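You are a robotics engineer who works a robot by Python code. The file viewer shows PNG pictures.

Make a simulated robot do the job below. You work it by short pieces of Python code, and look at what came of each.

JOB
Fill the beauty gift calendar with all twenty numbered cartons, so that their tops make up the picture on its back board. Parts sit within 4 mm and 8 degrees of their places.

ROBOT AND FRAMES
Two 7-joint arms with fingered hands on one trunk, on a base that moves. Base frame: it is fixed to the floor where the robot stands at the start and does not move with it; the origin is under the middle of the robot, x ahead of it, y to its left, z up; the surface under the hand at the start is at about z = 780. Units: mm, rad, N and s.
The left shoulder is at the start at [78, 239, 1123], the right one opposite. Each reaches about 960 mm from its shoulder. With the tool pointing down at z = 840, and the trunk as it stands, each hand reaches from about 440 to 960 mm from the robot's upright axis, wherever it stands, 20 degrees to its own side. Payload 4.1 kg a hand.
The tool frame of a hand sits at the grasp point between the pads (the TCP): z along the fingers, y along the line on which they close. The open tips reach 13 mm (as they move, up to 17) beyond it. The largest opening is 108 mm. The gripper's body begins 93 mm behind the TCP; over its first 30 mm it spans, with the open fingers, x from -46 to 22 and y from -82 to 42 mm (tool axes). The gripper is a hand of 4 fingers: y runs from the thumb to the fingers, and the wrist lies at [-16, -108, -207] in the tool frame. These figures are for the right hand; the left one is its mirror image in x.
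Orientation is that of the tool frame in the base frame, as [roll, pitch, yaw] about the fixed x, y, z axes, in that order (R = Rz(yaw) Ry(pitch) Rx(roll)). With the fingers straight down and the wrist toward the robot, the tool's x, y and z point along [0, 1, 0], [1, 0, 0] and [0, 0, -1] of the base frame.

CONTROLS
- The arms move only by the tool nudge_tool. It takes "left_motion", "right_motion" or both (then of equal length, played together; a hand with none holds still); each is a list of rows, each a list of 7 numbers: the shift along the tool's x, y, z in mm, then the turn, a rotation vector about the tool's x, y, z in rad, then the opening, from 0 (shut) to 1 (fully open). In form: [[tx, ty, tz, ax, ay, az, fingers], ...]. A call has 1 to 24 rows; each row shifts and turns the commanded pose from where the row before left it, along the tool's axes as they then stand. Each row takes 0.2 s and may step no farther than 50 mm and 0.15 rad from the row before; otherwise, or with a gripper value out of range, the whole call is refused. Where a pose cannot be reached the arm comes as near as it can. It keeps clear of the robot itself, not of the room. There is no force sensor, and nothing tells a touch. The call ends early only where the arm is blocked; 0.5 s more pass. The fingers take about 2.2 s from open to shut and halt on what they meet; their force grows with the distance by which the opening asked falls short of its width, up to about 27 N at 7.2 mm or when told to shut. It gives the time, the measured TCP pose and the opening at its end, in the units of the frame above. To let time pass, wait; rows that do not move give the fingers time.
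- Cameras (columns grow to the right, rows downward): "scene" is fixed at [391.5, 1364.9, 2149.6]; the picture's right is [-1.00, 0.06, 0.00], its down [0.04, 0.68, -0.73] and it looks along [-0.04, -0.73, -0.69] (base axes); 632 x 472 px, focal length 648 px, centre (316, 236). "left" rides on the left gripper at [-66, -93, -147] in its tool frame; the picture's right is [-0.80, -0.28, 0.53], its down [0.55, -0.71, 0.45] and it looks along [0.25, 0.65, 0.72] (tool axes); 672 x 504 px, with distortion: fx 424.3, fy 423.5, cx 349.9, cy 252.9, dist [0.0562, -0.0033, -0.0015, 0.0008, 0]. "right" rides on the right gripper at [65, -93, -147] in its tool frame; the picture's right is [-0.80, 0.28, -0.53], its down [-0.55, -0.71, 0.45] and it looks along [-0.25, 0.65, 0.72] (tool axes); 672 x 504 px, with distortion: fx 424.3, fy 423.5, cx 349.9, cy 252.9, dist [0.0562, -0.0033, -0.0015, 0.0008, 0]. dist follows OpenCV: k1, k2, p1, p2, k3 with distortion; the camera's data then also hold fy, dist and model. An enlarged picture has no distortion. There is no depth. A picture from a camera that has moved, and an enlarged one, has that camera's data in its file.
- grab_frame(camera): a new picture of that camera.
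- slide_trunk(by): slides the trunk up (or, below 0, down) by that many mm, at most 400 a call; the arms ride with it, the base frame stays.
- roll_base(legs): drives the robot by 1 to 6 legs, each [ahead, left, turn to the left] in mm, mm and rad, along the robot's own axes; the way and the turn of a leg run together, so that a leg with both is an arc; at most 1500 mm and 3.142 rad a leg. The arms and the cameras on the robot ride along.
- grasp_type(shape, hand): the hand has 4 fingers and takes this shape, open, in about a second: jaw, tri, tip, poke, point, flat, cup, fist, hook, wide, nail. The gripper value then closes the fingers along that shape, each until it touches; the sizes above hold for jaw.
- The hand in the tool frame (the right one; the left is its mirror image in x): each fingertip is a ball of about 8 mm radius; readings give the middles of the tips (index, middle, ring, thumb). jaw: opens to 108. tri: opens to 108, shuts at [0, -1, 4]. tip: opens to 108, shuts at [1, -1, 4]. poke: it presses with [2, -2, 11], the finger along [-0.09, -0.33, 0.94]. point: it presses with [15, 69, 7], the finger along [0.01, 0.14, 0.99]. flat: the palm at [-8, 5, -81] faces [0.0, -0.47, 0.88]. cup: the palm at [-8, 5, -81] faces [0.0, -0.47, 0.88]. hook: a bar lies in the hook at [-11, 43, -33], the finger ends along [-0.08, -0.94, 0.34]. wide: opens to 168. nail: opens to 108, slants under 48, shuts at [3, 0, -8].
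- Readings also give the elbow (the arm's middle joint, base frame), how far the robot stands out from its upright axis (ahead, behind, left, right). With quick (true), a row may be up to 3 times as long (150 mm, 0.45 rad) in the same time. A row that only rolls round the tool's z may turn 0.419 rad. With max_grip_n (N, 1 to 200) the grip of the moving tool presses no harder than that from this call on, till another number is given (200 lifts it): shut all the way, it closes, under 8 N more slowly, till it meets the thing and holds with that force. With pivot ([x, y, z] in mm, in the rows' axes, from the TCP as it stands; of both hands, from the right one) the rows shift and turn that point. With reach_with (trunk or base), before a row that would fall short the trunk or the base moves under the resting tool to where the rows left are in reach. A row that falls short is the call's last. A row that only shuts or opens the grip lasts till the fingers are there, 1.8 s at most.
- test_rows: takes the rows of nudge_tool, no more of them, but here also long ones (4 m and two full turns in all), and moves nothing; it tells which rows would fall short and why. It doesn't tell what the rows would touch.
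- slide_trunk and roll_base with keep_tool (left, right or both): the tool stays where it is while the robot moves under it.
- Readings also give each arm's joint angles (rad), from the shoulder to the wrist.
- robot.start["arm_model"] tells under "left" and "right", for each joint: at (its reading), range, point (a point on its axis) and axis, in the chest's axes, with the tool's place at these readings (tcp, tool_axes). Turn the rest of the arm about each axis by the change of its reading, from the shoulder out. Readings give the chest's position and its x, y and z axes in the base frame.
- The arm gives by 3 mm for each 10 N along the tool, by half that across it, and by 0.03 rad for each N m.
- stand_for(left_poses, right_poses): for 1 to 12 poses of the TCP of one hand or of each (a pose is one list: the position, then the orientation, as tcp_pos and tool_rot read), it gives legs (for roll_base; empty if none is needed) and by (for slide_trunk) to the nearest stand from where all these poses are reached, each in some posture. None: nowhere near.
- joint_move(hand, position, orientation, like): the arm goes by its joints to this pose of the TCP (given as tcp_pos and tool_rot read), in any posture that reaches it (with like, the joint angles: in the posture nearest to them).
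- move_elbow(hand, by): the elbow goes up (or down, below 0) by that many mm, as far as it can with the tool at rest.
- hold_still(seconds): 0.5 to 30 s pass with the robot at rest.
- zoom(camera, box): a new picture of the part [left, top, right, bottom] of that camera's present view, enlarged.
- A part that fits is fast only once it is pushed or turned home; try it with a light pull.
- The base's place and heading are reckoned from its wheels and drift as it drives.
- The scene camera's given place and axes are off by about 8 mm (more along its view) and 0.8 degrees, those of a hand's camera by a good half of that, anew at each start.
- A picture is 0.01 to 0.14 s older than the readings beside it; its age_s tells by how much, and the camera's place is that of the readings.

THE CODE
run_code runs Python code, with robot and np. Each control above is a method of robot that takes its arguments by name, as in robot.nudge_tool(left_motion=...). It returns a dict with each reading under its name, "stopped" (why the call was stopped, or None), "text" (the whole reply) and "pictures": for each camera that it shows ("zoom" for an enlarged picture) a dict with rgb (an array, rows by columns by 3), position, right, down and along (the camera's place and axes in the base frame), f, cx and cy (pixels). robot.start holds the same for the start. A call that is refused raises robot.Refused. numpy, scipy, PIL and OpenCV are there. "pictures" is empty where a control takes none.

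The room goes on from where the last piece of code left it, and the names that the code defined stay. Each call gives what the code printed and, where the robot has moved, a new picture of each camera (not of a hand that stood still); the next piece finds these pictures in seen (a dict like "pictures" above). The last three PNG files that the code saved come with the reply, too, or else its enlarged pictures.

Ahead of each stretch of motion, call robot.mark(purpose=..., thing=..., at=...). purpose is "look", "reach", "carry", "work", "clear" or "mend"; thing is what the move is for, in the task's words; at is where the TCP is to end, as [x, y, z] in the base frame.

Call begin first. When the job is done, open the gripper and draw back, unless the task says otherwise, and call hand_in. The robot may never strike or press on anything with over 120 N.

Request:
begin()

```text
The code runs in /workdir/runs/start0.
clock: 0.0
left_tcp_pos: [521.6, 428.1, 1055.6]
left_tool_rot: [-3.141, 0.002, 1.572]
left_finger_gap: 107.5
left_shape: jaw
left_fingertips: [[-9.1, 61.0, 3.8], [9.3, 61.9, 3.9], [27.4, 62.1, -0.5], [7.0, -60.7, 2.0]]
left_joint angles: [0.379, 1.389, 0.138, 2.295, 1.302, -1.607, 0.785]
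left_elbow: [170.3, 611.2, 1080.5]
right_tcp_pos: [547.7, -130.1, 1103.6]
right_tool_rot: [-3.139, 0.001, 1.57]
right_finger_gap: 107.5
right_shape: jaw
right_fingertips: [[9.5, 61.4, 4.1], [-9.9, 62.2, 4.2], [-27.6, 62.9, -0.3], [-7.2, -61.6, 2.1]]
right_joint angles: [1.525, 1.044, -0.827, 1.977, -1.843, 1.74, -1.96]
right_elbow: [388.3, -461.4, 1218.7]
trunk travel left (down, up): [-628.0, 312.0]
robot x, y, heading: [-3.1, -2.7, 0.001]
stands out: [629.0, 289.0, 690.0, 537.0]
chest position: [3.6, 0.6, 1120.2]
chest axes: [[1.0, 0.0, -0.0035], [0.0, 1.0, -0.001], [0.0035, 0.001, 1.0]]
at 0 s; pictures: scene, right, left
```

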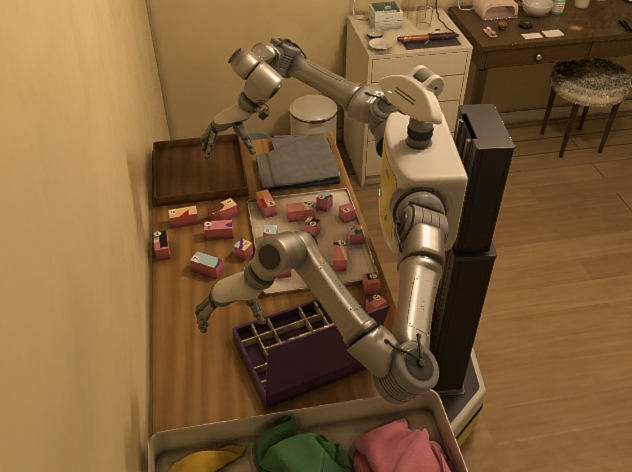

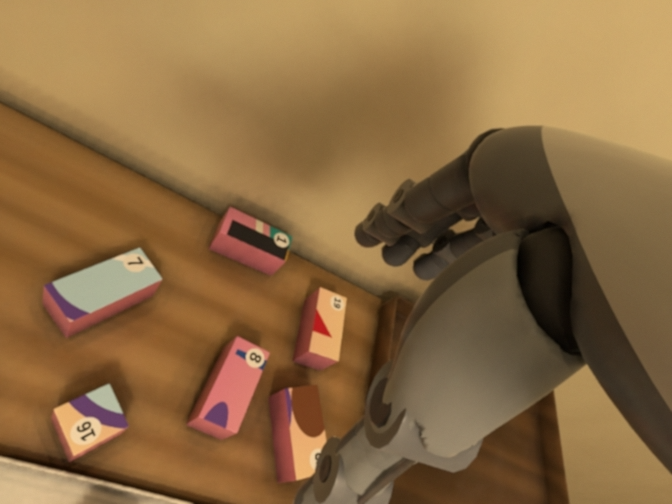

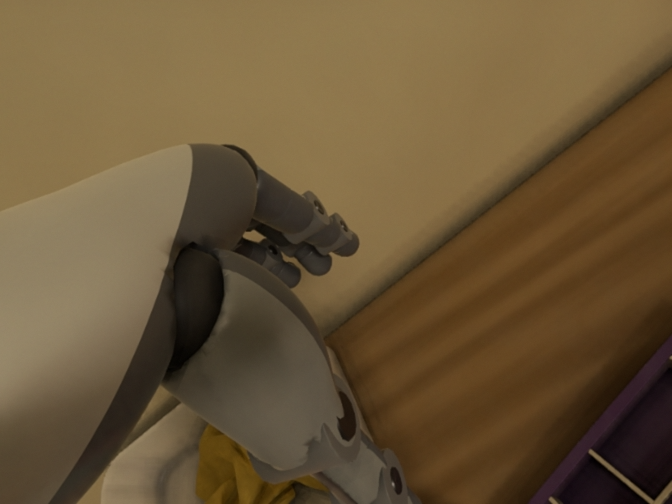

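```python
import numpy as np, cv2
from PIL import Image
print(robot.start.keys())
for k,v in robot.start['pictures'].items():
    print(k,{a:b for a,b in v.items() if a!='rgb'})
print(robot.start['arm_model'])
r=robot.zoom(camera='scene',box=[220,275,400,415])
z1=r['pictures']['zoom']; print(z1['rgb'].shape,{a:b for a,b in z1.items() if a!='rgb'})
r=robot.zoom(camera='scene',box=[235,175,395,295])
z2=r['pictures']['zoom']
r=robot.zoom(camera='scene',box=[140,175,280,295])
z3=r['pictures']['zoom']
```

```text
dict_keys(['stopped', 'text', 'clock', 'left_tcp_pos', 'left_tool_rot', 'left_finger_gap', 'left_shape', 'left_fingertips', 'left_joint angles', 'left_elbow', 'right_tcp_pos', 'right_tool_rot', 'right_finger_gap', 'right_shape', 'right_fingertips', 'right_joint angles', 'right_elbow', 'trunk travel left (down, up)', 'robot x, y, heading', 'stands out', 'chest position', 'chest axes', 'pictures', 'arm_model'])
scene {'position': array([ 391.5, 1364.9, 2149.6]), 'right': array([-0.9983,  0.058 ,  0.    ]), 'down': array([ 0.0398,  0.6847, -0.7277]), 'along': array([-0.0422, -0.7265, -0.6859]), 'f': 648.4, 'cx': 316.0, 'cy': 236.0, 'age_s': 0.032}
right {'position': array([ 453.1,  -64.1, 1253.9]), 'right': array([ 0.2835, -0.7978,  0.5321]), 'down': array([-0.7066, -0.5488, -0.4467]), 'along': array([ 0.6485, -0.2493, -0.7193]), 'f': 424.3, 'cx': 349.9, 'cy': 252.9, 'fy': 423.5, 'dist': array([ 0.0562, -0.0033, -0.0015,  0.0008,  0.    ]), 'model': 'radial', 'age_s': 0.014}
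left {'position': array([ 428.2,  361.8, 1202.4]), 'right': array([-0.2841, -0.7974, -0.5323]), 'down': array([-0.7074,  0.5491, -0.445 ]), 'along': array([ 0.6472,  0.2502, -0.7202]), 'f': 424.3, 'cx': 349.9, 'cy': 252.9, 'fy': 423.5, 'dist': array([ 0.0562, -0.0033, -0.0015,  0.0008,  0.    ]), 'model': 'radial', 'age_s': 0.044}
{'left': {'at': [0.37821, 1.38911, 0.13788, 2.29581, 1.30219, -1.60692, 0.7847], 'range': [[-1.15192, 2.96706], [-0.40143, 2.56563], [-2.56563, 2.56563], [0.03491, 2.51327], [-2.86234, 2.86234], [-2.00713, 2.00713], [-3.00197, 3.00197]], 'point': [[66.1, 164.5, 0.7], [74.1, 237.7, 2.3], [93.9, 349.5, -14.7], [167.4, 608.0, -39.2], [246.8, 554.7, 15.6], [404.7, 442.1, 146.1], [438.1, 442.2, 102.4]], 'axis': [[0.001, -0.955, -0.2965], [0.9281, -0.1095, 0.3559], [-0.1716, -0.974, 0.1479], [0.4548, -0.2115, -0.8651], [-0.5403, 0.7067, -0.4568], [-0.5619, -0.7071, -0.4294], [-0.6065, -0.0008, 0.7951]], 'slides': [False, False, False, False, False, False, False], 'tcp': [514.1, 426.1, -60.3], 'tool_axes': [[0.0001, 1.0, 0.0011], [1.0, -0.0001, 0.0059], [0.0059, 0.0011, -1.0]]}, 'right': {'at': [1.52489, 1.04441, -0.82676, 1.97676, -1.84254, 1.74079, -1.96018], 'range': [[-1.15192, 2.96706], [-0.40143, 2.56563], [-2.56563, 2.56563], [0.03491, 2.51327], [-2.86234, 2.86234], [-2.00713, 2.00713], [-3.00197, 3.00197]], 'point': [[66.1, -166.8, 0.4], [87.8, -234.3, 20.2], [172.1, -309.8, 39.7], [385.5, -463.6, 99.9], [433.9, -377.5, 148.9], [429.7, -148.1, 193.6], [463.0, -148.1, 149.9]], 'axis': [[-0.001, -0.9556, 0.2946], [-0.0426, -0.2942, -0.9548], [0.7342, -0.6574, 0.1698], [-0.4276, -0.2533, 0.8678], [0.1947, 0.9116, 0.3621], [-0.7356, 0.3799, -0.5609], [0.6066, 0.0006, -0.795]], 'slides': [False, False, False, False, False, False, False], 'tcp': [539.1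, -131.8, -12.7], 'tool_axes': [[-0.0001, 1.0, 0.0006], [1.0, 0.0001, 0.006], [0.006, 0.0007, -1.0]]}}
(472, 632, 3) {'position': array([ 391.5, 1364.9, 2149.6]), 'right': array([-0.9983,  0.058 ,  0.    ]), 'down': array([ 0.0398,  0.6847, -0.7277]), 'along': array([-0.0422, -0.7265, -0.6859]), 'f': 2186.1, 'cx': 336.2, 'cy': -131.5, 'age_s': 0.032}
at 0 s; pictures: 002_zoom.png, 003_zoom.png, 004_zoom.png
```

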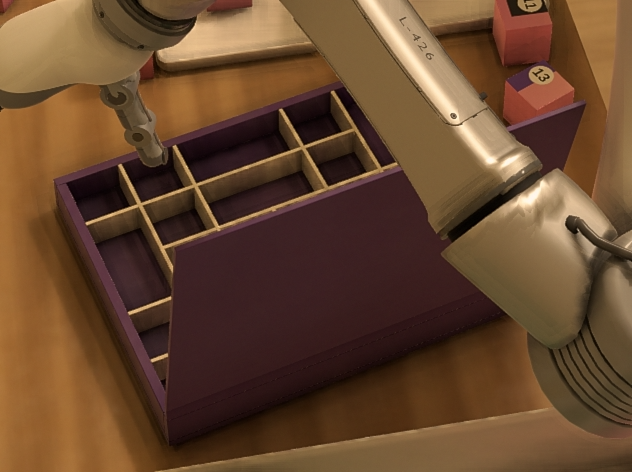

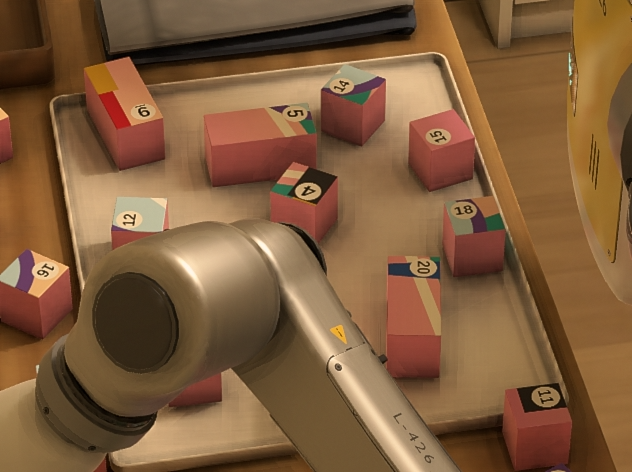

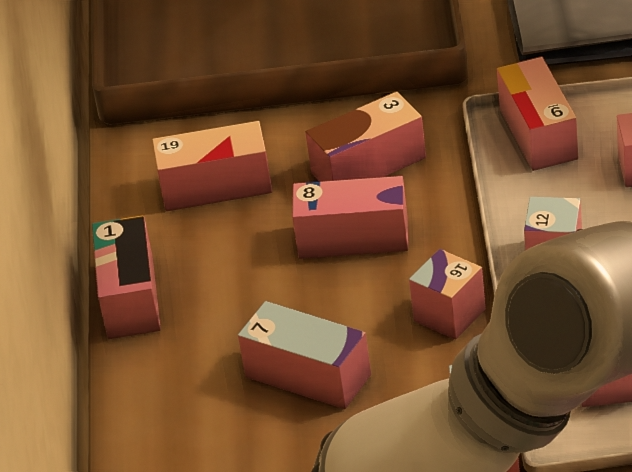

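```python
from scipy.spatial.transform import Rotation as Rot
np.set_printoptions(precision=1,suppress=True,linewidth=160)
def ray(c,u,v):
    u=np.asarray(u,float);v=np.asarray(v,float)
    if 'dist' in c:
        K=np.array([[c['f'],0,c['cx']],[0,c['fy'],c['cy']],[0,0,1]])
        p=cv2.undistortPoints(np.array([[[u,v]]],float),K,np.array(c['dist'],float))[0,0]
        x,y=p
    else:
        x=(u-c['cx'])/c['f'];y=(v-c['cy'])/c['f']
    d=c['along']+x*c['right']+y*c['down']
    return d/np.linalg.norm(d)
def hit(c,u,v,z):
    d=ray(c,u,v);p=c['position']
    return p+d*(z-p[2])/d[2]
def proj(c,P):
    P=np.atleast_2d(np.array(P,float))-c['position']
    x=P@c['right']/(P@c['along']);y=P@c['down']/(P@c['along'])
    if 'dist' in c:
        k1,k2,p1,p2,k3=c['dist'];r2=x*x+y*y
        s=1+k1*r2+k2*r2*r2
        x,y=x*s+2*p1*x*y+p2*(r2+2*x*x),y*s+p1*(r2+2*y*y)+2*p2*x*y
        return np.stack([c['f']*x+c['cx'],c['fy']*y+c['cy']],1)
    return np.stack([c['f']*x+c['cx'],c['f']*y+c['cy']],1)
def tri(obs):
    A=np.zeros((3,3));b=np.zeros(3)
    for c,u,v in obs:
        d=ray(c,u,v);M=np.eye(3)-np.outer(d,d);A+=M;b+=M@c['position']
    P=np.linalg.solve(A,b)
    return P,[float(np.linalg.norm(np.cross(P-c['position'],ray(c,u,v)))) for c,u,v in obs]
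S0=robot.start['pictures']
print('calendar')
for n,(u,v,z) in dict(fl=(55,180,815),fl_b=(57,212,780),back_b=(170,446,780),back_t=(174,247,950),back_t2=(586,101,950),f2=(345,84,815)).items():
    print(n,hit(z1,u,v,z))
print('7 top',[hit(z3,u,v,825) for u,v in [(266,302),(364,332),(342,367),(239,334)]])
print('7 bot',[hit(z3,u,v,780) for u,v in [(370,371),(346,406),(242,374)]])
print('16 top',[hit(z3,u,v,825) for u,v in [(441,250),(482,268),(454,297),(410,279)]])
R0=S0['right']
print(tri([(z3,266,302),(R0,162,279)]),tri([(z3,239,334),(R0,141,248)]),tri([(z3,342,367),(R0,43,286)]),tri([(z3,364,332),(R0,69,321)]))
print('wall',hit(S0['scene'],153,150,780),hit(S0['scene'],150,430,780))
print('table near edge',hit(S0['scene'],333,135,780),hit(S0['scene'],395,315,780))
for n,(u,v) in {6:(124,92),5:(260,122),14:(353,83),15:(441,133),4:(304,185),18:(473,215),12:(140,215),20:(414,295),11:(538,398)}.items():
    print(n,hit(z2,u,v,827))
for n,(u,v) in {19:(210,145),3:(363,122),8:(350,195),1:(120,250),7:(302,333),16:(447,273)}.items():
    print(n,hit(z3,u,v,825))
print(13,hit(z1,540,85,825))
```

```text
calendar
fl [546.8 289.2 815. ]
fl_b [548.2 293.  780. ]
back_b [460.5 507.  780. ]
back_t [448.8 460.3 950. ]
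back_t2 [152.6 348.  950. ]
f2 [317.  204.5 815. ]
7 top [array([657.9,   8.6, 825. ]), array([584.3,  44. , 825. ]), array([598.4,  78.6, 825. ]), array([675.1,  40.8, 825. ])]
7 bot [array([584.4,  40.3, 780. ]), array([600.4,  74.8, 780. ]), array([679.1,  37.9, 780. ])]
16 top [array([530.4, -39.8, 825. ]), array([499.3, -18.4, 825. ]), array([519.5,  11.4, 825. ]), array([552.6,  -9.7, 825. ])]
(array([672. , -30.9, 791.2]), [7.51493838762587, 7.514938387625862]) (array([689. ,   5.6, 795. ]), [7.777466505519022, 7.777466505519162]) (array([608.2,  46.7, 794.4]), [5.099061919035031, 5.099061919034952]) (array([592.9,   9.8, 792.3]), [3.8809717961505803, 3.8809717961507295])
wall [ 864.3 -568.2  780. ] [733.  551.8 780. ]
table near edge [ 213.1 -624.5  780. ] [110.4 240.3 780. ]
6 [ 457.6 -218.6  827. ]
5 [ 349.7 -175.2  827. ]
14 [ 272.7 -219.1  827. ]
15 [ 207.3 -153.5  827. ]
4 [318.8 -98.5 827. ]
18 [191.8 -56.9 827. ]
12 [445.7 -71.6 827. ]
20 [244.1  27.3 827. ]
11 [165.2 136.2 827. ]
19 [ 715.2 -170.9  825. ]
3 [ 596.1 -191.8  825. ]
8 [ 602.  -105.7  825. ]
1 [772.  -53.8 825. ]
7 [629.3  42.5 825. ]
16 [525.3 -14.5 825. ]
13 [162.  223.2 825. ]
at 0 s; pictures: none, as the robot has not moved
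```

```python
r=robot.zoom(camera='right',box=[20,180,380,490]); zr0=r['pictures']['zoom']
r=robot.zoom(camera='scene',box=[230,220,335,300]); z4=r['pictures']['zoom']
r=robot.zoom(camera='scene',box=[310,255,415,335]); z5=r['pictures']['zoom']
print(r['text'])
```

```text
5.90 times; it has an f, cx and cy of its own
at 0 s; pictures: 005_zoom.png, 006_zoom.png, 007_zoom.png
```

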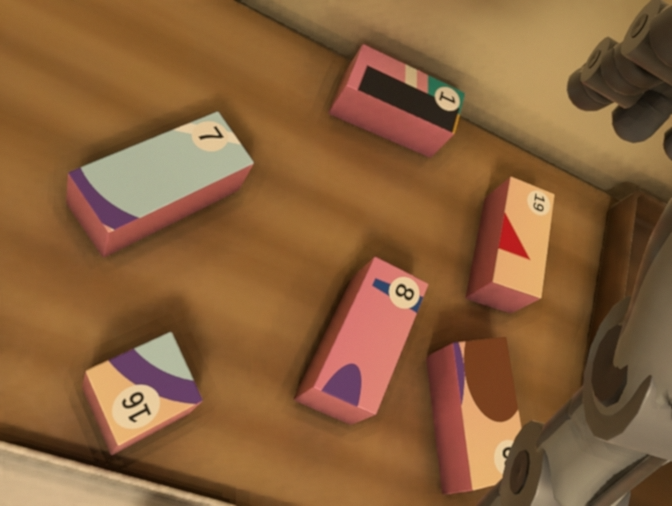

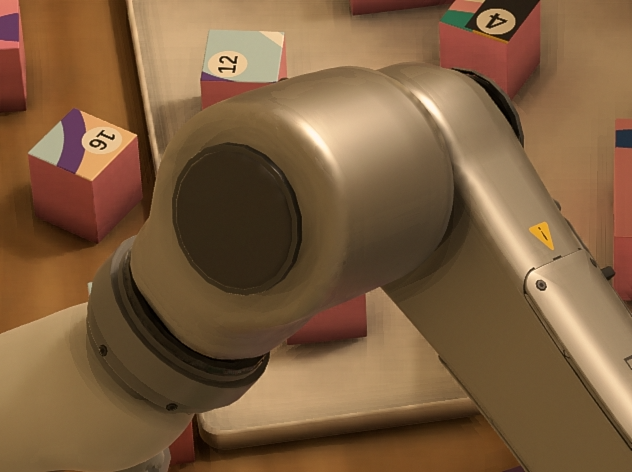

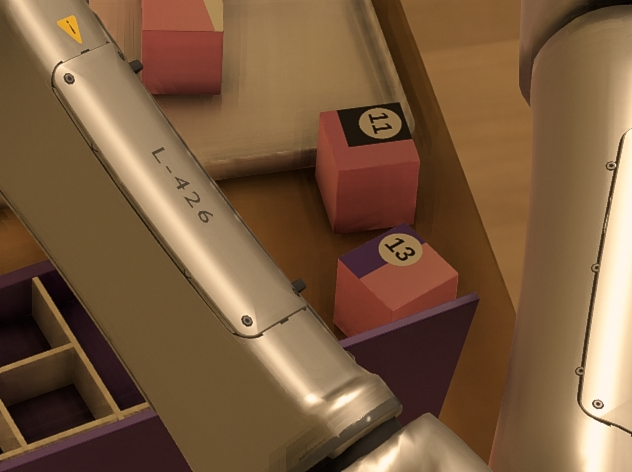

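```python
AM=robot.start['arm_model']
def rotm(a,t):
    a=np.array(a,float);a/=np.linalg.norm(a)
    K=np.array([[0,-a[2],a[1]],[a[2],0,-a[0]],[-a[1],a[0],0]])
    return np.eye(3)+np.sin(t)*K+(1-np.cos(t))*K@K
class Arm:
    def __init__(s,h):
        m=AM[h];s.q0=np.array(m['at']);s.rng=np.array(m['range']);s.pt=np.array(m['point']);s.ax=np.array(m['axis']);s.ax/=np.linalg.norm(s.ax,axis=1)[:,None]
        s.tcp=np.array(m['tcp']);s.R0=np.array(m['tool_axes']).T
        s.K=[np.array([[0,-a[2],a[1]],[a[2],0,-a[0]],[-a[1],a[0],0]]) for a in s.ax]; s.K2=[K@K for K in s.K]
    def fk(s,q):
        R=np.eye(3);t=np.zeros(3);P=[];A=[]
        for i in range(7):
            P.append(R@s.pt[i]+t);A.append(R@s.ax[i])
            d=q[i]-s.q0[i]
            Ri=np.eye(3)+np.sin(d)*s.K[i]+(1-np.cos(d))*s.K2[i]
            t=t+R@(s.pt[i]-Ri@s.pt[i]);R=R@Ri
        return R@s.tcp+t,R@s.R0,np.array(P),np.array(A)
    def ik(s,p,R,q,it=60,margin=0.03,center=0.0):
        q=np.array(q,float);lo=s.rng[:,0]+margin;hi=s.rng[:,1]-margin
        for k in range(it):
            pp,RR,P,A=s.fk(q)
            e=np.r_[(p-pp)/300,cv2.Rodrigues(R@RR.T)[0].ravel()]
            if np.linalg.norm(e)<1e-3: return q,True
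            J=np.vstack([np.cross(A,pp-P).T/300,A.T])
            w=np.ones(7)
            for _ in range(3):
                Jw=J*w
                dq=Jw.T@np.linalg.solve(Jw@Jw.T+1e-3*np.eye(6),e)
                bad=((q<=lo+1e-6)&(dq<0))|((q>=hi-1e-6)&(dq>0))
                if not bad.any():break
                w[bad]=0
            n=np.abs(dq).max()
            if n>0.3:dq*=0.3/n
            q=np.clip(q+dq,lo,hi)
        return q,False
ARM={h:Arm(h) for h in ('left','right')}
def Rz(a):return rotm([0,0,1],a)
RD=np.array([[0,1,0],[1,0,0],[0,0,-1.]]).T
def Rtool(yaw,tilt=0,pitch=0):
    # yaw deg: azimuth of tool y; tilt deg: about tool y; pitch deg about tool x
    return Rz(np.radians(yaw))@RD@rotm([0,1,0],np.radians(tilt))@rotm([1,0,0],np.radians(pitch))
def rpy(R):return Rot.from_matrix(R).as_euler('xyz')
def Rof(r):return Rot.from_euler('xyz',r).as_matrix()
import time
def yawrange(h,p,tilt=0):
    a=ARM[h];out=[]
    y0=-0 
    q,ok=a.ik(np.array(p,float),Rtool(0,tilt),a.q0,200)
    if not ok:
        return None
    for sg in (-1,1):
        qq=q.copy();y=0
        while abs(y)<300:
            q2,ok=a.ik(np.array(p,float),Rtool(y+sg*10,tilt),qq,30)
            if not ok or np.abs(q2-qq).max()>0.8:break
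            qq=q2;y+=sg*10
        out.append(y)
    return out
t=time.time()
for h in ('left','right'):
  for zc in (-280,-150,-400):
    print(h,zc)
    for x in (350,450,550,650,750,850):
        print(x,[yawrange(h,(x,y,zc)) for y in (-400,-200,0,200,400)])
print(time.time()-t)
```

```text
left -280
350 [None, [-300, 30], None, None, None]
450 [None, [-270, 50], [-290, 40], None, [-240, 0]]
550 [None, [-170, 100], [-260, 60], [-250, 80], [-220, 100]]
650 [None, [-120, 60], [-220, 90], [-220, 100], [-200, 120]]
750 [None, [-70, 20], [-100, 80], [-110, 120], [-80, 120]]
850 [None, None, [-50, 30], [-50, 70], [-30, 70]]
left -150
350 [[-160, 10], [-290, 80], None, None, None]
450 [[-130, 10], [-270, 100], None, None, None]
550 [[-100, 0], [-170, 100], [-260, 120], [-250, 120], [-220, 130]]
650 [None, [-120, 60], [-180, 130], [-220, 140], [-190, 160]]
750 [None, [-70, 20], [-110, 80], [-110, 120], [-80, 130]]
850 [None, None, [-50, 30], [-60, 70], [-30, 70]]
left -400
350 [None, [-300, 30], [-300, 50], None, [-50, 130]]
450 [None, [-260, 20], [-300, 50], [-300, 80], [-260, 240]]
550 [None, [-150, 70], [-260, 60], [-250, 90], [-220, 210]]
650 [None, [-100, 40], [-150, 80], [-220, 170], [-190, 170]]
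750 [None, [-50, 0], [-90, 70], [-90, 100], [-70, 110]]
850 [None, None, [-30, 10], [-40, 50], [-10, 50]]
right -280
350 [None, None, [-290, 200], [-290, 90], None]
450 [[-300, 20], [-300, 50], [-300, 70], [-300, 80], None]
550 [[-300, 10], [-300, 40], [-300, 60], [-90, 60], None]
650 [[-300, 10], [-300, 30], [-140, 50], [-50, 50], None]
750 [[-120, 0], [-110, 20], [-70, 30], [-10, 30], None]
850 [None, [-60, 10], [-20, 10], None, None]
right -150
350 [[-10, 10], None, [-290, 80], [-300, 90], [0, 80]]
450 [[-300, 10], [-300, 40], [-300, 70], [-300, 80], [0, 70]]
550 [[-300, 10], [-300, 40], [-300, 60], [-90, 60], None]
650 [[-300, 10], [-300, 30], [-130, 40], [-50, 50], None]
750 [[-120, 0], [-110, 20], [-80, 30], [-10, 30], None]
850 [None, [-60, 10], [-30, 10], None, None]
right -400
350 [[-300, 30], None, [-300, 190], [-290, 170], None]
450 [[-300, 20], [-300, 110], [-300, 160], [-100, 80], None]
550 [[-300, 20], [-300, 40], [-300, 60], [-60, 60], None]
650 [[-170, 10], [-300, 30], [-110, 40], [-40, 50], None]
750 [[-100, 0], [-100, 20], [-60, 30], None, None]
850 [None, [-40, 0], None, None, None]
10.131737470626831
at 0 s; pictures: none, as the robot has not moved
```

```python
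CAMT={'right':dict(p=np.array([65,-93,-147.]),r=np.array([-0.80,0.28,-0.53]),d=np.array([-0.55,-0.71,0.45]),a=np.array([-0.25,0.65,0.72])),
      'left':dict(p=np.array([-66,-93,-147.]),r=np.array([-0.80,-0.28,0.53]),d=np.array([0.55,-0.71,0.45]),a=np.array([0.25,0.65,0.72]))}
for h in ('left','right'):
    R=Rof(robot.start[h+'_tool_rot']);p=np.array(robot.start[h+'_tcp_pos']);c=S0[h]
    print(h,R.T@(c['position']-p),np.round(R.T@c['right'],4).tolist(),np.round(R.T@c['down'],4).tolist(),np.round(R.T@c['along'],4).tolist())
def camat(h,p,R):
    t=CAMT[h];c={k:v for k,v in S0[h].items() if k!='rgb'}
    c.update(position=np.array(p)+R@t['p'],right=R@t['r'],down=R@t['d'],along=R@t['a']);return c
cal=np.array([[548,290,815],[280,190,815],[460,507,815],[190,400,815],[445,530,1040],[165,425,1040]])
for p,yaw,pit in [((450,50,1000),90,0),((480,30,1050),100,0),((480,30,1050),110,0),((480,30,1050),95,-10),((520,0,1050),110,-10),((520,0,1050),110,-20)]:
    R=Rtool(yaw,0,pit);c=camat('right',p,R)
    print(p,yaw,pit,c['position'],R[:,2]*100,proj(c,cal).round().tolist())
CH=np.array(robot.start['chest position'])
a=ARM['right']
for seed in ([0.379,1.389,-0.138,2.295,-1.302,-1.607,-0.785],[1.5,1.04,-0.83,1.98,1.3,-1.74,1.18],[1.0,1.0,-0.5,1.98,1.0,-1.0,0]):
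    q,ok=a.ik(np.array([520,0,1050])-CH,Rtool(110,0,-10),seed,200);print(ok,q.round(2).tolist(),a.fk(q)[2][3]+CH)
print(np.round(ARM['left'].rng,2).tolist())
```

```text
left [ -66.5  -93.6 -146.6] [-0.796, -0.2847, 0.5341] [0.5508, -0.7065, 0.4443] [0.2509, 0.6479, 0.7193]
right [  65.8  -95.  -150.1] [-0.7981, 0.2828, -0.532] [-0.5489, -0.705, 0.4491] [-0.2481, 0.6506, 0.7179]
(450, 50, 1000) 90 0 [ 385.  -43. 1147.] [   0.    0. -100.] [[391.0, 255.0], [119.0, 165.0], [376.0, 114.0], [160.0, 4.0], [494.0, -55.0], [207.0, -320.0]]
(480, 30, 1050) 100 0 [ 432.1  -72.9 1197. ] [   0.    0. -100.] [[376.0, 276.0], [146.0, 166.0], [387.0, 152.0], [208.0, 43.0], [495.0, 18.0], [271.0, -184.0]]
(480, 30, 1050) 110 0 [ 450.7  -79.6 1197. ] [   0.    0. -100.] [[397.0, 307.0], [192.0, 172.0], [424.0, 189.0], [268.0, 72.0], [544.0, 71.0], [350.0, -119.0]]
(480, 30, 1050) 95 -10 [ 425.5  -92.3 1178.6] [ -1.5  17.3 -98.5] [[338.0, 301.0], [87.0, 208.0], [332.0, 182.0], [143.0, 85.0], [420.0, 54.0], [197.0, -123.0]]
(520, 0, 1050) 110 -10 [ 499.  -132.3 1178.6] [ -5.9  16.3 -98.5] [[361.0, 310.0], [159.0, 181.0], [379.0, 209.0], [230.0, 102.0], [475.0, 98.0], [301.0, -59.0]]
(520, 0, 1050) 110 -20 [ 506.  -151.6 1156.3] [-11.7  32.1 -94. ] [[336.0, 351.0], [125.0, 226.0], [347.0, 254.0], [196.0, 154.0], [431.0, 147.0], [266.0, 11.0]]
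True [2.35, 0.72, -2.25, 1.67, -2.81, -0.91, -1.7] [ 354.8 -286.2 1423.5]
True [1.24, 0.74, -0.65, 1.92, 2.0, -1.37, -0.48] [ 433.9 -401.4 1090.4]
True [1.25, 0.75, -0.67, 1.92, 2.01, -1.36, -0.49] [ 433.4 -403.5 1094.8]
[[-1.15, 2.97], [-0.4, 2.57], [-2.57, 2.57], [0.03, 2.51], [-2.86, 2.86], [-2.01, 2.01], [-3.0, 3.0]]
at 0 s; pictures: none, as the robot has not moved
```

```python
a=ARM['right'];q0=np.array(robot.start['right_joint angles'])
pl=np.array([490,20,1070.]);Rl=Rtool(100,0,-22)
print(proj(camat('right',pl,Rl),cal).round().tolist())
rs=np.random.RandomState(0);sols=[]
for i in range(60):
    q,ok=a.ik(pl-CH,Rl,rs.uniform(a.rng[:,0],a.rng[:,1]),100)
    if ok:
        path=np.array([a.fk(q0+(q-q0)*s)[0]+CH for s in np.linspace(0,1,21)])
        d=pl-path[0];tt=np.clip((path-path[0])@d/(d@d),0,1);dev=np.linalg.norm(path-path[0]-tt[:,None]*d,axis=1).max()
        sols.append((dev,q,a.fk(q)[2][3]+CH,path))
sols.sort(key=lambda s:s[0])
for s in sols: print(round(s[0]),s[1].round(2).tolist(),s[2],s[3].min(0),s[3].max(0))
```

```text
[[308.0, 365.0], [62.0, 266.0], [304.0, 255.0], [129.0, 164.0], [382.0, 142.0], [194.0, 3.0]]
14 [1.67, 1.06, -1.59, 1.87, -0.36, 0.66, 1.89] [ 389.9 -453.6 1241.7] [ 485.9 -130.9 1066.3] [ 542.8   20.  1107.4]
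21 [1.72, 1.06, -1.66, 1.89, -0.28, 0.64, 1.82] [ 386.7 -451.3 1255.3] [ 479.7 -130.9 1067.4] [ 542.8   20.  1107.4]
42 [1.28, 0.9, -0.97, 1.77, -0.92, 0.96, 2.35] [ 412.8 -443.5 1117.5] [ 490.  -130.9 1060.9] [ 546.6   20.  1107.4]
61 [1.05, 0.61, -0.5, 1.72, -1.29, 1.34, 2.55] [ 423.  -381.5 1009.6] [ 489.9 -130.9 1062.3] [ 564.2   20.  1107.4]
65 [1.01, 0.53, -0.4, 1.72, -1.37, 1.44, 2.57] [ 423.2 -358.3  987.1] [ 490.  -130.9 1063.3] [ 565.5   19.9 1109.8]
85 [0.95, 0.07, 0.08, 1.71, -1.77, 1.97, 2.57] [ 409.3 -213.6  921.1] [ 490.  -130.9 1070. ] [ 563.7   20.  1135.4]
109 [2.14, 1.0, -2.22, 2.03, 0.46, 0.59, 1.16] [ 357.3 -404.4 1363.6] [ 383.2 -130.9 1070. ] [ 542.8   42.5 1107.4]
119 [2.49, 0.65, -2.53, 1.76, -2.23, -0.95, -2.06] [ 324.1 -257.  1455.4] [ 490.  -130.9 1049.6] [ 584.2  114.8 1107.4]
121 [2.45, 0.71, -2.45, 1.78, -2.32, -0.88, -1.99] [ 328.8 -280.3 1448.4] [ 490.  -130.9 1060.9] [ 592.8  110.2 1107.4]
129 [2.22, 0.97, -2.32, 2.06, 0.6, 0.61, 1.03] [ 350.5 -387.3 1384.6] [ 363.  -130.9 1070. ] [ 542.8   49.4 1107.4]
135 [2.37, 0.82, -2.27, 1.81, -2.53, -0.76, -1.83] [ 338.1 -323.2 1429.2] [ 490.  -130.9 1070. ] [ 609.6  101.3 1116.7]
147 [2.31, 0.89, -2.15, 1.84, -2.68, -0.69, -1.71] [ 344.1 -348.2 1413.4] [ 490.  -130.9 1070. ] [ 619.6   97.3 1133.9]
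154 [2.27, 0.91, -2.09, 1.86, -2.76, -0.67, -1.64] [ 347.1 -359.9 1404.7] [ 490.  -130.9 1070. ] [ 624.3   95.6 1143. ]
157 [2.25, 0.93, -2.05, 1.87, -2.8, -0.65, -1.6] [ 348.7 -366.2 1399.6] [ 490.  -130.9 1070. ] [ 626.8   94.7 1148.2]
158 [2.33, 0.89, -2.47, 2.08, 0.8, 0.69, 0.86] [ 339.8 -354.8 1414.6] [ 333.6 -130.9 1070. ] [ 542.8   58.5 1107.4]
374 [1.32, 0.96, -0.85, 2.12, 2.08, -0.88, -0.38] [ 403.  -458.6 1143.1] [ 334.8 -130.9 1070. ] [ 632.1   41.9 1449.9]
375 [1.29, 0.94, -0.82, 2.12, 2.06, -0.9, -0.37] [ 404.2 -456.9 1134. ] [ 335.5 -130.9 1070. ] [ 632.8   42.  1451.4]
376 [1.92, 1.06, -1.59, 2.01, 2.82, -0.57, -1.01] [ 370.1 -432.4 1317.8] [ 311.9 -130.9 1070. ] [ 649.7   83.5 1439.9]
377 [1.92, 1.06, -1.59, 2.01, 2.83, -0.57, -1.02] [ 369.9 -431.9 1318.7] [ 311.8 -130.9 1070. ] [ 650.1   83.9 1439.9]
404 [1.0, 0.58, -0.36, 2.12, 1.77, -1.38, -0.2] [ 417.1 -379.6  992.6] [ 339.6 -130.9 1070. ] [ 655.4   55.7 1484.1]
442 [0.92, 0.16, -0.04, 2.12, 1.56, -1.87, -0.15] [ 407.3 -247.1  917. ] [ 328.6 -130.9 1070. ] [ 672.2   76.2 1528. ]
451 [0.91, 0.09, 0.01, 2.12, 1.52, -1.96, -0.16] [ 403.3 -219.8  911.5] [ 325.2 -130.9 1070. ] [ 673.9   79.6 1536.5]
453 [0.91, 0.07, 0.03, 2.12, 1.51, -1.98, -0.16] [ 402.2 -213.   910.5] [ 324.2 -130.9 1069.9] [ 674.2   80.4 1538.5]
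453 [0.91, 0.07, 0.03, 2.12, 1.51, -1.98, -0.16] [ 402.2 -213.   910.6] [ 324.2 -130.9 1070. ] [ 674.2   80.4 1538.6]
at 0 s; pictures: none, as the robot has not moved
```

```python
maskR=np.zeros((504,672),np.uint8)
cv2.fillPoly(maskR,[np.array([(350,235),(375,200),(410,178),(480,130),(520,122),(671,160),(671,503),(290,503),(320,440),(365,410),(378,365),(420,295),(380,265)])],1)
free=np.pad(1-maskR,1);DT=cv2.distanceTransform(free,cv2.DIST_L2,3)[1:-1,1:-1]
def score(c,P):
    uv=proj(c,P)
    if (uv<0).any() or (uv[:,0]>671).any() or (uv[:,1]>503).any():return -1
    return DT[uv[:,1].astype(int),uv[:,0].astype(int)].min()
pts=np.array([[548,290,815],[270,185,815],[460,507,815],[185,400,815],[445,530,1060],[165,425,1060],[452,520,940]])
res=[]
for i in range(40000):
    q=np.array([rs.uniform(1.0,2.0),rs.uniform(0.5,1.2),rs.uniform(-1.8,-0.4),rs.uniform(1.6,2.3),rs.uniform(-1.9,-0.2),rs.uniform(0.5,1.8),rs.uniform(-2.85,-1.5)])
    p,R,P,A=a.fk(q);p=p+CH
    if not(950<p[2]<1250 and p[1]<180 and 330<p[0]<650):continue
    c=camat('right',p,R);s=score(c,pts)
    if s>8:res.append((s,q,p,R,c['position']))
res.sort(key=lambda r:-r[0])
for s,q,p,R,cp in res[:25]:print(round(s),q.round(2).tolist(),p,cp,np.degrees(Rot.from_matrix(R@RD.T).magnitude()).round(),R[:,2]*100)
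```

```text
68 [1.0, 1.2, -0.44, 1.61, -0.74, 1.71, -2.16] [ 443.2 -218.2 1199. ] [ 516.9 -306.2 1345.1] 75.0 [-77.1  57.6 -27.1]
61 [1.07, 1.04, -0.97, 1.69, -0.66, 1.23, -2.38] [ 469.5  -69.8 1076.4] [ 561.5 -173.  1200.4] 85.0 [-81.8  56.4 -10.8]
50 [1.01, 1.08, -1.18, 1.81, -0.54, 0.98, -2.8] [ 439.8  -56.4 1000.2] [ 520.7 -175.5 1117.6] 87.0 [-82.3  55.4 -12.3]
45 [1.32, 0.81, -0.53, 1.75, -1.04, 1.58, -1.51] [ 413.4  -12.  1219.2] [ 488.3  -81.9 1374.1] 71.0 [-72.7  60.5 -32.5]
45 [1.34, 1.13, -0.73, 1.72, -0.73, 1.4, -1.94] [ 435.4  -85.4 1246.5] [ 501.3 -175.8 1394.7] 74.0 [-73.1  61.8 -29. ]
44 [1.8, 0.86, -0.72, 1.97, -1.28, 1.3, -2.52] [ 345.2   49.3 1249.1] [ 251.9  -33.3 1386.8] 66.0 [ -3.2  17.6 -98.4]
44 [1.35, 1.15, -1.01, 1.81, -0.78, 1.16, -1.93] [ 460.4  -44.8 1154. ] [ 527.3 -134.1 1302.5] 74.0 [-67.6  68.4 -27.4]
43 [1.28, 1.01, -1.31, 1.63, -0.53, 1.09, -2.44] [ 498.4  -25.8 1049.6] [ 592.7 -124.6 1175.5] 84.0 [-79.7  59.6 -10.4]
42 [1.78, 0.58, -0.73, 1.75, -1.33, 1.42, -2.71] [ 361.7  114.  1230.5] [ 286.4   32.9 1379.6] 75.0 [ -8.1   5.7 -99.5]
37 [1.39, 0.6, -0.57, 1.67, -1.16, 1.62, -1.53] [ 407.6   57.9 1203.2] [ 480.2    1.9 1364.7] 67.0 [-76.9  50.8 -38.8]
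37 [1.95, 1.19, -1.41, 2.1, -0.72, 0.87, -1.67] [ 345.9   33.8 1201.6] [ 391.4  -36.5 1367.3] 64.0 [-62.1  64.8 -44.2]
37 [1.46, 0.9, -0.41, 2.09, -1.23, 1.43, -2.3] [ 332.8  -22.  1224.8] [ 269.3 -108.7 1376.3] 60.0 [-27.7  30.7 -91.1]
36 [1.26, 1.09, -0.47, 2.21, -1.27, 0.99, -2.84] [ 366.7  -25.5 1188.6] [ 276.8 -154.1 1288.1] 77.0 [ -0.4  45.9 -88.9]
35 [1.61, 1.14, -1.07, 1.94, -0.75, 1.14, -2.05] [ 373.6  -11.6 1205.2] [ 418.3  -81.2 1371.5] 63.0 [-73.1  47.8 -48.8]
35 [1.12, 1.08, -0.65, 1.84, -0.9, 1.39, -1.94] [ 425.4  -82.1 1153.3] [ 492.8 -164.7 1305.3] 72.0 [-74.   59.4 -31.6]
35 [1.66, 1.17, -0.92, 2.07, -0.89, 1.16, -1.73] [ 334.3  -10.3 1222.6] [ 355.6  -75.  1395.4] 56.0 [-61.9  53.6 -57.4]
35 [1.1, 1.12, -0.76, 2.23, -1.07, 0.95, -1.73] [ 333.7  -12.4 1113. ] [ 382.4 -115.5 1259.7] 73.0 [-67.9  66.6 -30.9]
34 [1.38, 1.12, -0.75, 1.74, -0.7, 1.49, -1.96] [ 406.   -89.3 1244.4] [ 482.1 -161.  1397.9] 72.0 [-79.7  51.  -32.5]
34 [1.11, 0.86, -0.47, 2.15, -1.39, 1.13, -2.78] [ 384.4    0.2 1122.3] [ 317.3 -124.5 1242.5] 74.0 [-18.6  42.6 -88.5]
33 [1.45, 0.61, -0.41, 1.95, -1.44, 1.6, -2.59] [ 374.7   28.3 1195.3] [ 302.4  -58.1 1342.9] 69.0 [-15.2  16.4 -97.5]
33 [1.39, 0.85, -0.53, 2.21, -1.51, 1.16, -2.6] [ 358.7   33.3 1169.3] [ 265.3  -84.  1278.8] 74.0 [  1.5  37.6 -92.6]
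33 [1.24, 1.16, -0.45, 2.15, -1.01, 1.26, -1.59] [ 336.3  -58.2 1218.1] [ 352.9 -150.  1378.7] 63.0 [-56.4  68.  -46.9]
33 [1.05, 1.2, -1.12, 2.0, -0.52, 0.92, -2.56] [ 401.3  -58.6 1067.8] [ 485.2 -178.1 1182.6] 88.0 [-80.1  59.3  -7.7]
32 [1.16, 1.06, -0.68, 1.61, -0.86, 1.45, -1.53] [ 512.9  -95.5 1179.3] [ 600.5 -200.5 1304.9] 89.0 [-54.   83.6  -9.4]
32 [1.43, 0.88, -0.94, 1.71, -0.94, 1.26, -1.84] [ 448.6   37.  1158.3] [ 516.4  -34.9 1315.5] 69.0 [-74.4  56.6 -35.5]
at 0 s; pictures: none, as the robot has not moved
```

```python
from scipy.interpolate import PchipInterpolator
CMD={'left':np.array([521.6,428.1,1056,0,0,0,1.0]),'right':np.array([547.3,-130.1,1105.5,0,0,0,1.0])}
def pose(v):return np.array(v[:3],float),Rtool(v[3],v[4],v[5])
def rows_of(vs):
    rows=[]
    for v0,v1 in zip(vs[:-1],vs[1:]):
        p0,R0=pose(v0);p1,R1=pose(v1)
        rows.append([*map(float,R0.T@(p1-p0)),*map(float,Rot.from_matrix(R0.T@R1).as_rotvec()),float(np.clip(v1[6],0,1))])
    return rows
def path(v0,wps,vmax=45,wmax=0.135,n=None,ease=0.35):
    W=np.array([v0]+list(wps),float)
    seg=[max(np.linalg.norm(b[:3]-a[:3])/vmax,np.radians(np.linalg.norm(b[3:6]-a[3:6]))/wmax,0.05) for a,b in zip(W[:-1],W[1:])]
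    t=np.r_[0,np.cumsum(seg)]
    f=PchipInterpolator(t,W) if len(W)>2 else (lambda s:W[0]+(W[1]-W[0])*(np.asarray(s)[:,None]/t[-1]))
    D=f(np.linspace(0,t[-1],400))
    c=np.r_[0,np.cumsum(np.maximum(np.maximum(np.linalg.norm(np.diff(D[:,:3],axis=0),axis=1)/vmax,np.radians(np.linalg.norm(np.diff(D[:,3:6],axis=0),axis=1))/wmax),1e-6))]
    if n is None:n=max(1,int(np.ceil(c[-1]+(1.2 if c[-1]>1.5 else 0))))
    w=np.ones(n)
    if n>=3:w[0]=0.55;w[-1]=ease
    if n>=6 and (w.sum()-0.2)>=c[-1]:w[-2]=0.8
    s=np.r_[0,np.cumsum(w)]/w.sum()*c[-1]
    return np.stack([np.interp(s,c,D[:,k]) for k in range(7)],1)
LOG=[]
def brief(r,hs=('left','right')):
    for h in hs:
        p,R=pose(CMD[h]);Rm=Rof(r[h+'_tool_rot'])
        print(h,'tcp',r[h+'_tcp_pos'],'err',np.array(r[h+'_tcp_pos'])-p,'rot err deg',np.degrees(Rot.from_matrix(Rm@R.T).as_rotvec()),'gap',r[h+'_finger_gap'],'q',np.round(r[h+'_joint angles'],2).tolist(),'elbow',r[h+'_elbow'])
    print('stopped',r['stopped'],'clock',r['clock'],'base',r['robot x, y, heading'],'chest',r['chest position'])
def run(paths,**kw):
    global LAST
    n=max(len(v) for v in paths.values())-1
    P={h:np.vstack([v]+[v[-1:]]*(n+1-len(v))) for h,v in paths.items()}
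    k=int(np.ceil(n/24));b=np.linspace(0,n,k+1).round().astype(int)
    for i,j in zip(b[:-1],b[1:]):
        r=robot.nudge_tool(**{h+'_motion':rows_of(v[i:j+1]) for h,v in P.items()},**kw)
        for h,v in P.items():CMD[h]=v[j].copy()
        LAST=r;LOG.append(({h:CMD[h].copy() for h in CMD},r))
        if r['stopped'] or 'short' in r['text']:
            print('!!',r['text']);break
    brief(r,list(paths));return r
def test(h,vs):
    out=[]
    vs=np.array(vs)
    if len(vs)>25:vs=vs[np.linspace(0,len(vs)-1,25).round().astype(int)]
    r=robot.test_rows(**{h+'_motion':rows_of(vs)});return r['text']
v=path(CMD['right'],[[365,30,1170,70,0,-22,1]])
print(len(v),proj(camat('right',*pose(v[-1])),pts).round().tolist())
t=test('right',v);print(t)
```

```text
12 [[263.0, 372.0], [-4.0, 413.0], [210.0, 254.0], [-22.0, 231.0], [275.0, 129.0], [22.0, 22.0], [241.0, 194.0]]
every row is in reach
right fingertips at the last pose, as now bent (base frame): [[375.0, 87.0, 1189.0], [393.0, 82.0, 1189.0], [409.0, 74.0, 1193.0], [351.0, -25.0, 1145.0]]
at 0 s; pictures: scene
```

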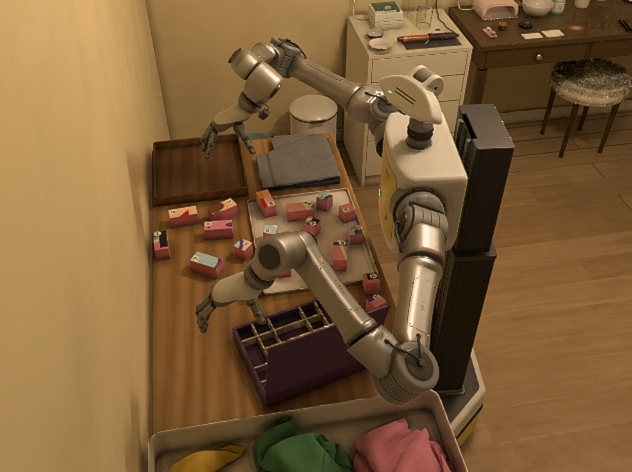

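```python
for tg in ([365,30,1170,78,0,-22,1],[365,30,1170,72,8,-22,1],[365,30,1170,72,-8,-22,1]):
    print(tg,proj(camat('right',*pose(tg)),pts).round().tolist(),pose(tg)[1][:,2]*100)
best=None
for tg in ([370,25,1160,73,8,-22,1],[370,25,1160,73,-8,-22,1]):
    s=score(camat('right',*pose(tg)),pts)
    if best is None or s>best[0]:best=(s,tg)
print(best)
v=path(CMD['right'],[best[1]]);t=test('right',v);print(t)
if 'every row' in t and best[0]>10:
    robot.mark(purpose='look',thing='picture on the back board of the calendar',at=best[1][:3])
    r=run({'right':v});print(r['text'])
```

```text
[365, 30, 1170, 78, 0, -22, 1] [[285.0, 393.0], [31.0, 405.0], [245.0, 274.0], [40.0, 237.0], [315.0, 156.0], [97.0, 53.0], [278.0, 217.0]] [  7.8  36.6 -92.7]
[365, 30, 1170, 72, 8, -22, 1] [[303.0, 386.0], [55.0, 443.0], [243.0, 276.0], [31.0, 276.0], [291.0, 148.0], [49.0, 81.0], [265.0, 215.0]] [ -0.7  39.6 -91.8]
[365, 30, 1170, 72, -8, -22, 1] [[236.0, 364.0], [-46.0, 372.0], [196.0, 239.0], [-41.0, 181.0], [281.0, 123.0], [42.0, -25.0], [237.0, 183.0]] [ 23.8  31.6 -91.8]
(np.float32(34.38), [370, 25, 1160, 73, 8, -22, 1])
every row is in reach
right fingertips at the last pose, as now bent (base frame): [[379.0, 82.0, 1180.0], [398.0, 77.0, 1177.0], [415.0, 70.0, 1179.0], [355.0, -30.0, 1134.0]]
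right tcp [367.3, 25.4, 1160.3] err [-2.7  0.4  0.3] rot err deg [-0.1  0.3  0.2] gap 107.5 q [1.32, 0.87, -0.5, 2.21, -1.48, 1.14, -2.66] elbow [420.2, -434.9, 1142.7]
stopped None clock 3.4 base [-3.1, -2.7, 0.001] chest [3.4, 0.9, 1120.2]
clock: 3.4
left_tcp_pos: [521.8, 428.2, 1055.3]
left_tool_rot: [-3.141, 0.002, 1.572]
left_finger_gap: 107.5
left_shape: jaw
left_fingertips: [[-9.1, 61.0, 3.8], [9.3, 61.9, 3.9], [27.4, 62.1, -0.5], [7.0, -60.7, 2.0]]
left_joint angles: [0.38, 1.389, 0.134, 2.295, 1.302, -1.607, 0.785]
left_elbow: [170.3, 611.2, 1080.5]
right_tcp_pos: [367.3, 25.4, 1160.3]
right_tool_rot: [2.76, -0.144, 2.848]
right_finger_gap: 107.5
right_shape: jaw
right_fingertips: [[9.5, 61.4, 4.1], [-9.9, 62.2, 4.2], [-27.6, 62.9, -0.3], [-7.2, -61.6, 2.1]]
right_joint angles: [1.325, 0.867, -0.504, 2.211, -1.477, 1.14, -2.656]
right_elbow: [420.2, -434.9, 1142.7]
right joints allow a turn about the tool's z of: [6.283, -0.175]
trunk travel left (down, up): [-628.0, 312.0]
robot x, y, heading: [-3.1, -2.7, 0.001]
stands out: [604.0, 289.0, 690.0, 515.0]
chest position: [3.4, 0.9, 1120.2]
chest axes: [[1.0, 0.0, -0.0033], [0.0, 1.0, -0.0012], [0.0033, 0.0012, 1.0]]
at 3 s; pictures: scene, right
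```

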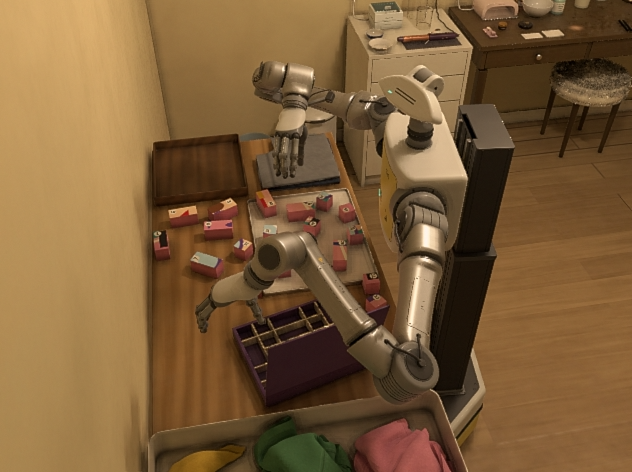

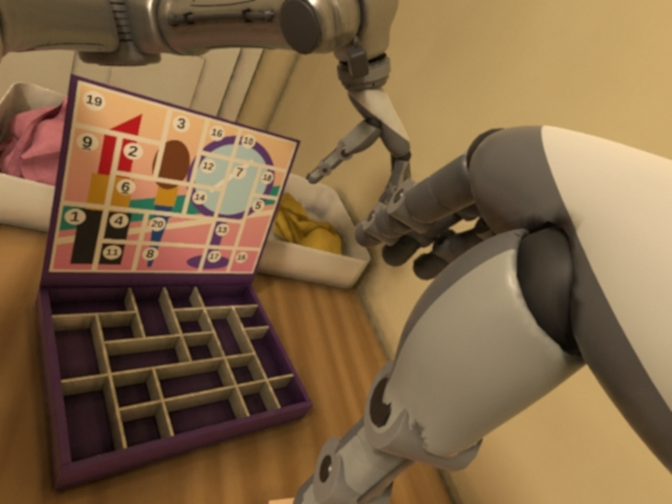

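```python
LK=dict(seen); LKr=LAST
def Z(cam,box):
    return robot.zoom(camera=cam,box=[int(b) for b in box])['pictures']['zoom']
zb=Z('right',[30,65,320,295]); zg=Z('right',[25,265,325,495]); zg2=Z('right',[130,265,320,410])
print({a:b for a,b in zb.items() if a!='rgb'})
```

```text
{'position': array([ 278.1,  -95.1, 1272.5]), 'right': array([ 0.9, -0.2,  0.5]), 'down': array([ 0.3, -0.6, -0.7]), 'along': array([ 0.4,  0.8, -0.5]), 'f': 940.6, 'cx': 713.7, 'cy': 412.1, 'age_s': 0.043}
at 3 s; pictures: 013_zoom.png, 014_zoom.png, 015_zoom.png
```

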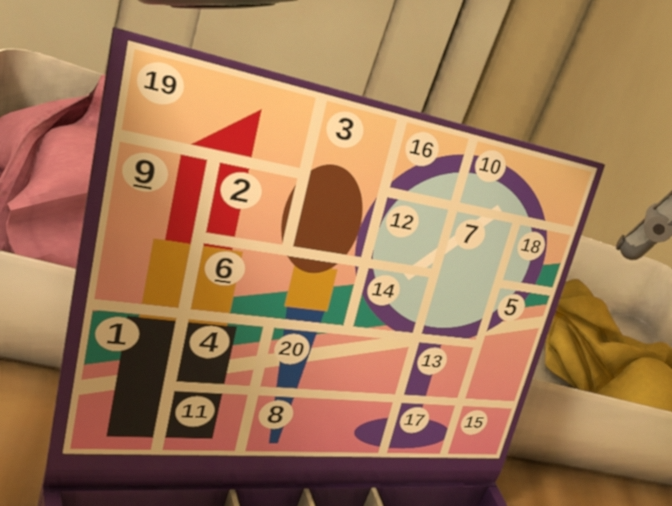

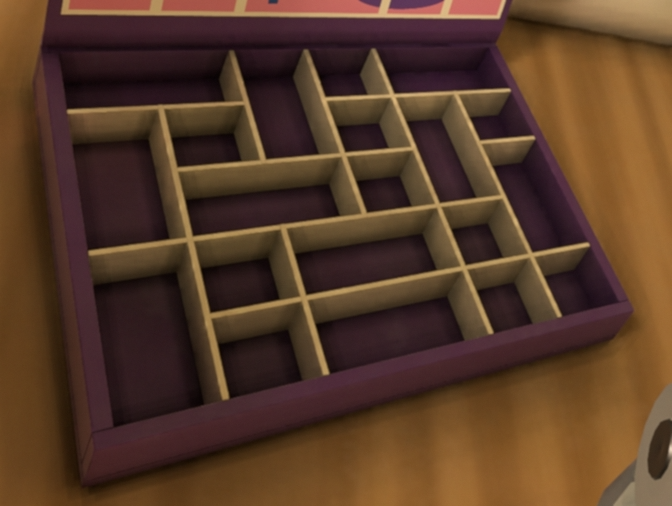

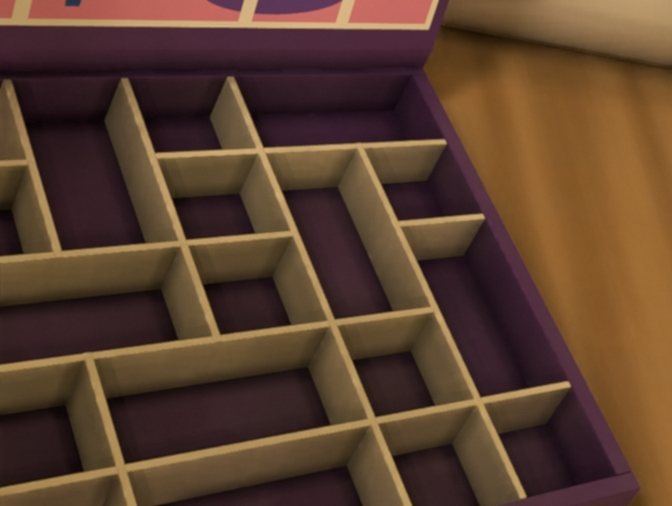

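```python
from scipy.optimize import least_squares
LAY={19:(0,0,2,1),3:(2,0,1,2),16:(3,0,1,1),10:(4,0,2,1),9:(0,1,1,2),2:(1,1,1,1),12:(3,1,1,1),7:(4,1,1,2),18:(5,1,1,1),6:(1,2,2,1),14:(3,2,1,1),5:(5,2,1,2),1:(0,3,1,2),4:(1,3,1,1),20:(2,3,2,1),13:(4,3,1,1),11:(1,4,1,1),8:(2,4,2,1),17:(4,4,1,1),15:(5,4,1,1)}
Jg={(1,1):(161,107),(2,1):(244,102),(3,1):(327,98),(4,1):(393,95),(5,1):(457,92),(1,2):(177,170),(2,2):(262,161),(3,2):(343,154),(4,2):(414,148),(5,2):(481,142),(1,3):(190,240),(2,3):(284,226),(3,3):(364,216),(4,3):(437,206),(5,3):(503,197),(1,4):(210,316),(2,4):(302,297),(4,4):(464,268),(5,4):(531,255)}
Js={(5,4):(139,206),(4,4):(195,186),(2,4):(302,148),(1,4):(356,130),(4,3):(219,229),(5,3):(163,248),(2,3):(328,188),(1,3):(381,169)}
def gp(x,i,j):
    return np.r_[x[:2],x[2]]+Rz(x[3])@np.array([(i-3)*x[4],(2.5-j)*x[4],0])
for c,J in ((zg,Jg),(z1,Js)):
    for z in (800,810,820):
        f=lambda x:np.concatenate([proj(c,gp(np.r_[x[:2],z,x[2:]],*k))[0]-v for k,v in J.items()])
        s=least_squares(f,[370,330,0.35,43]);print(z,s.x[:2],np.degrees(s.x[2]).round(2),s.x[3].round(2),np.sqrt(np.mean(s.fun**2)).round(2))
for k in Js: print(k,tri([(zg,*Jg[k]),(z1,*Js[k])]))
print('board',tri([(zb,604,164),(z1,174,247)]),tri([(zb,114,28),(z1,586,101)]))
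print('corner',tri([(zg,634,309),(z1,55,180)]))
za=Z('scene',[225,290,330,369]);zc=Z('scene',[290,280,395,359])
zd=Z('right',[230,440,342,503])
```

```text
800 [375.3 324.4] 21.75 47.68 1.21
810 [373.2 315.5] 21.75 46.67 1.21
820 [371.2 306.6] 21.75 45.66 1.21
800 [370.8 336.6] 21.5 45.99 0.87
810 [371.  344.2] 21.5 45.65 0.87
820 [371.1 351.8] 21.5 45.31 0.87
(5, 4) (array([488.1, 299.1, 793.2]), [5.02452228871753, 5.024522288717381])
(4, 4) (array([444.1, 281.7, 792.3]), [4.621154361161451, 4.621154361161443])
(2, 4) (array([356. , 247.8, 790.1]), [2.0678964490126663, 2.0678964490128826])
(1, 4) (array([312.5, 230.6, 788.7]), [2.8038072392834383, 2.8038072392834987])
(4, 3) (array([425.7, 325.5, 792.9]), [4.160127425440895, 4.160127425440909])
(5, 3) (array([469.3, 341.8, 794.6]), [4.846678608144776, 4.846678608145023])
(2, 3) (array([338.4, 291. , 792.5]), [2.882802090718112, 2.882802090718037])
(1, 3) (array([294.3, 273.4, 790.6]), [1.6608354544647341, 1.660835454464748])
board (array([ 445.6,  543.5, 1061.3]), [2.165923046602243, 2.165923046602299]) (array([ 171.7,  439. , 1058.2]), [2.3703653874010184, 2.370365387401136])
corner (array([556. , 268.7, 794.4]), [7.231224469215973, 7.231224469215956])
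at 3 s; pictures: 016_zoom.png, 017_zoom.png, 018_zoom.png
```

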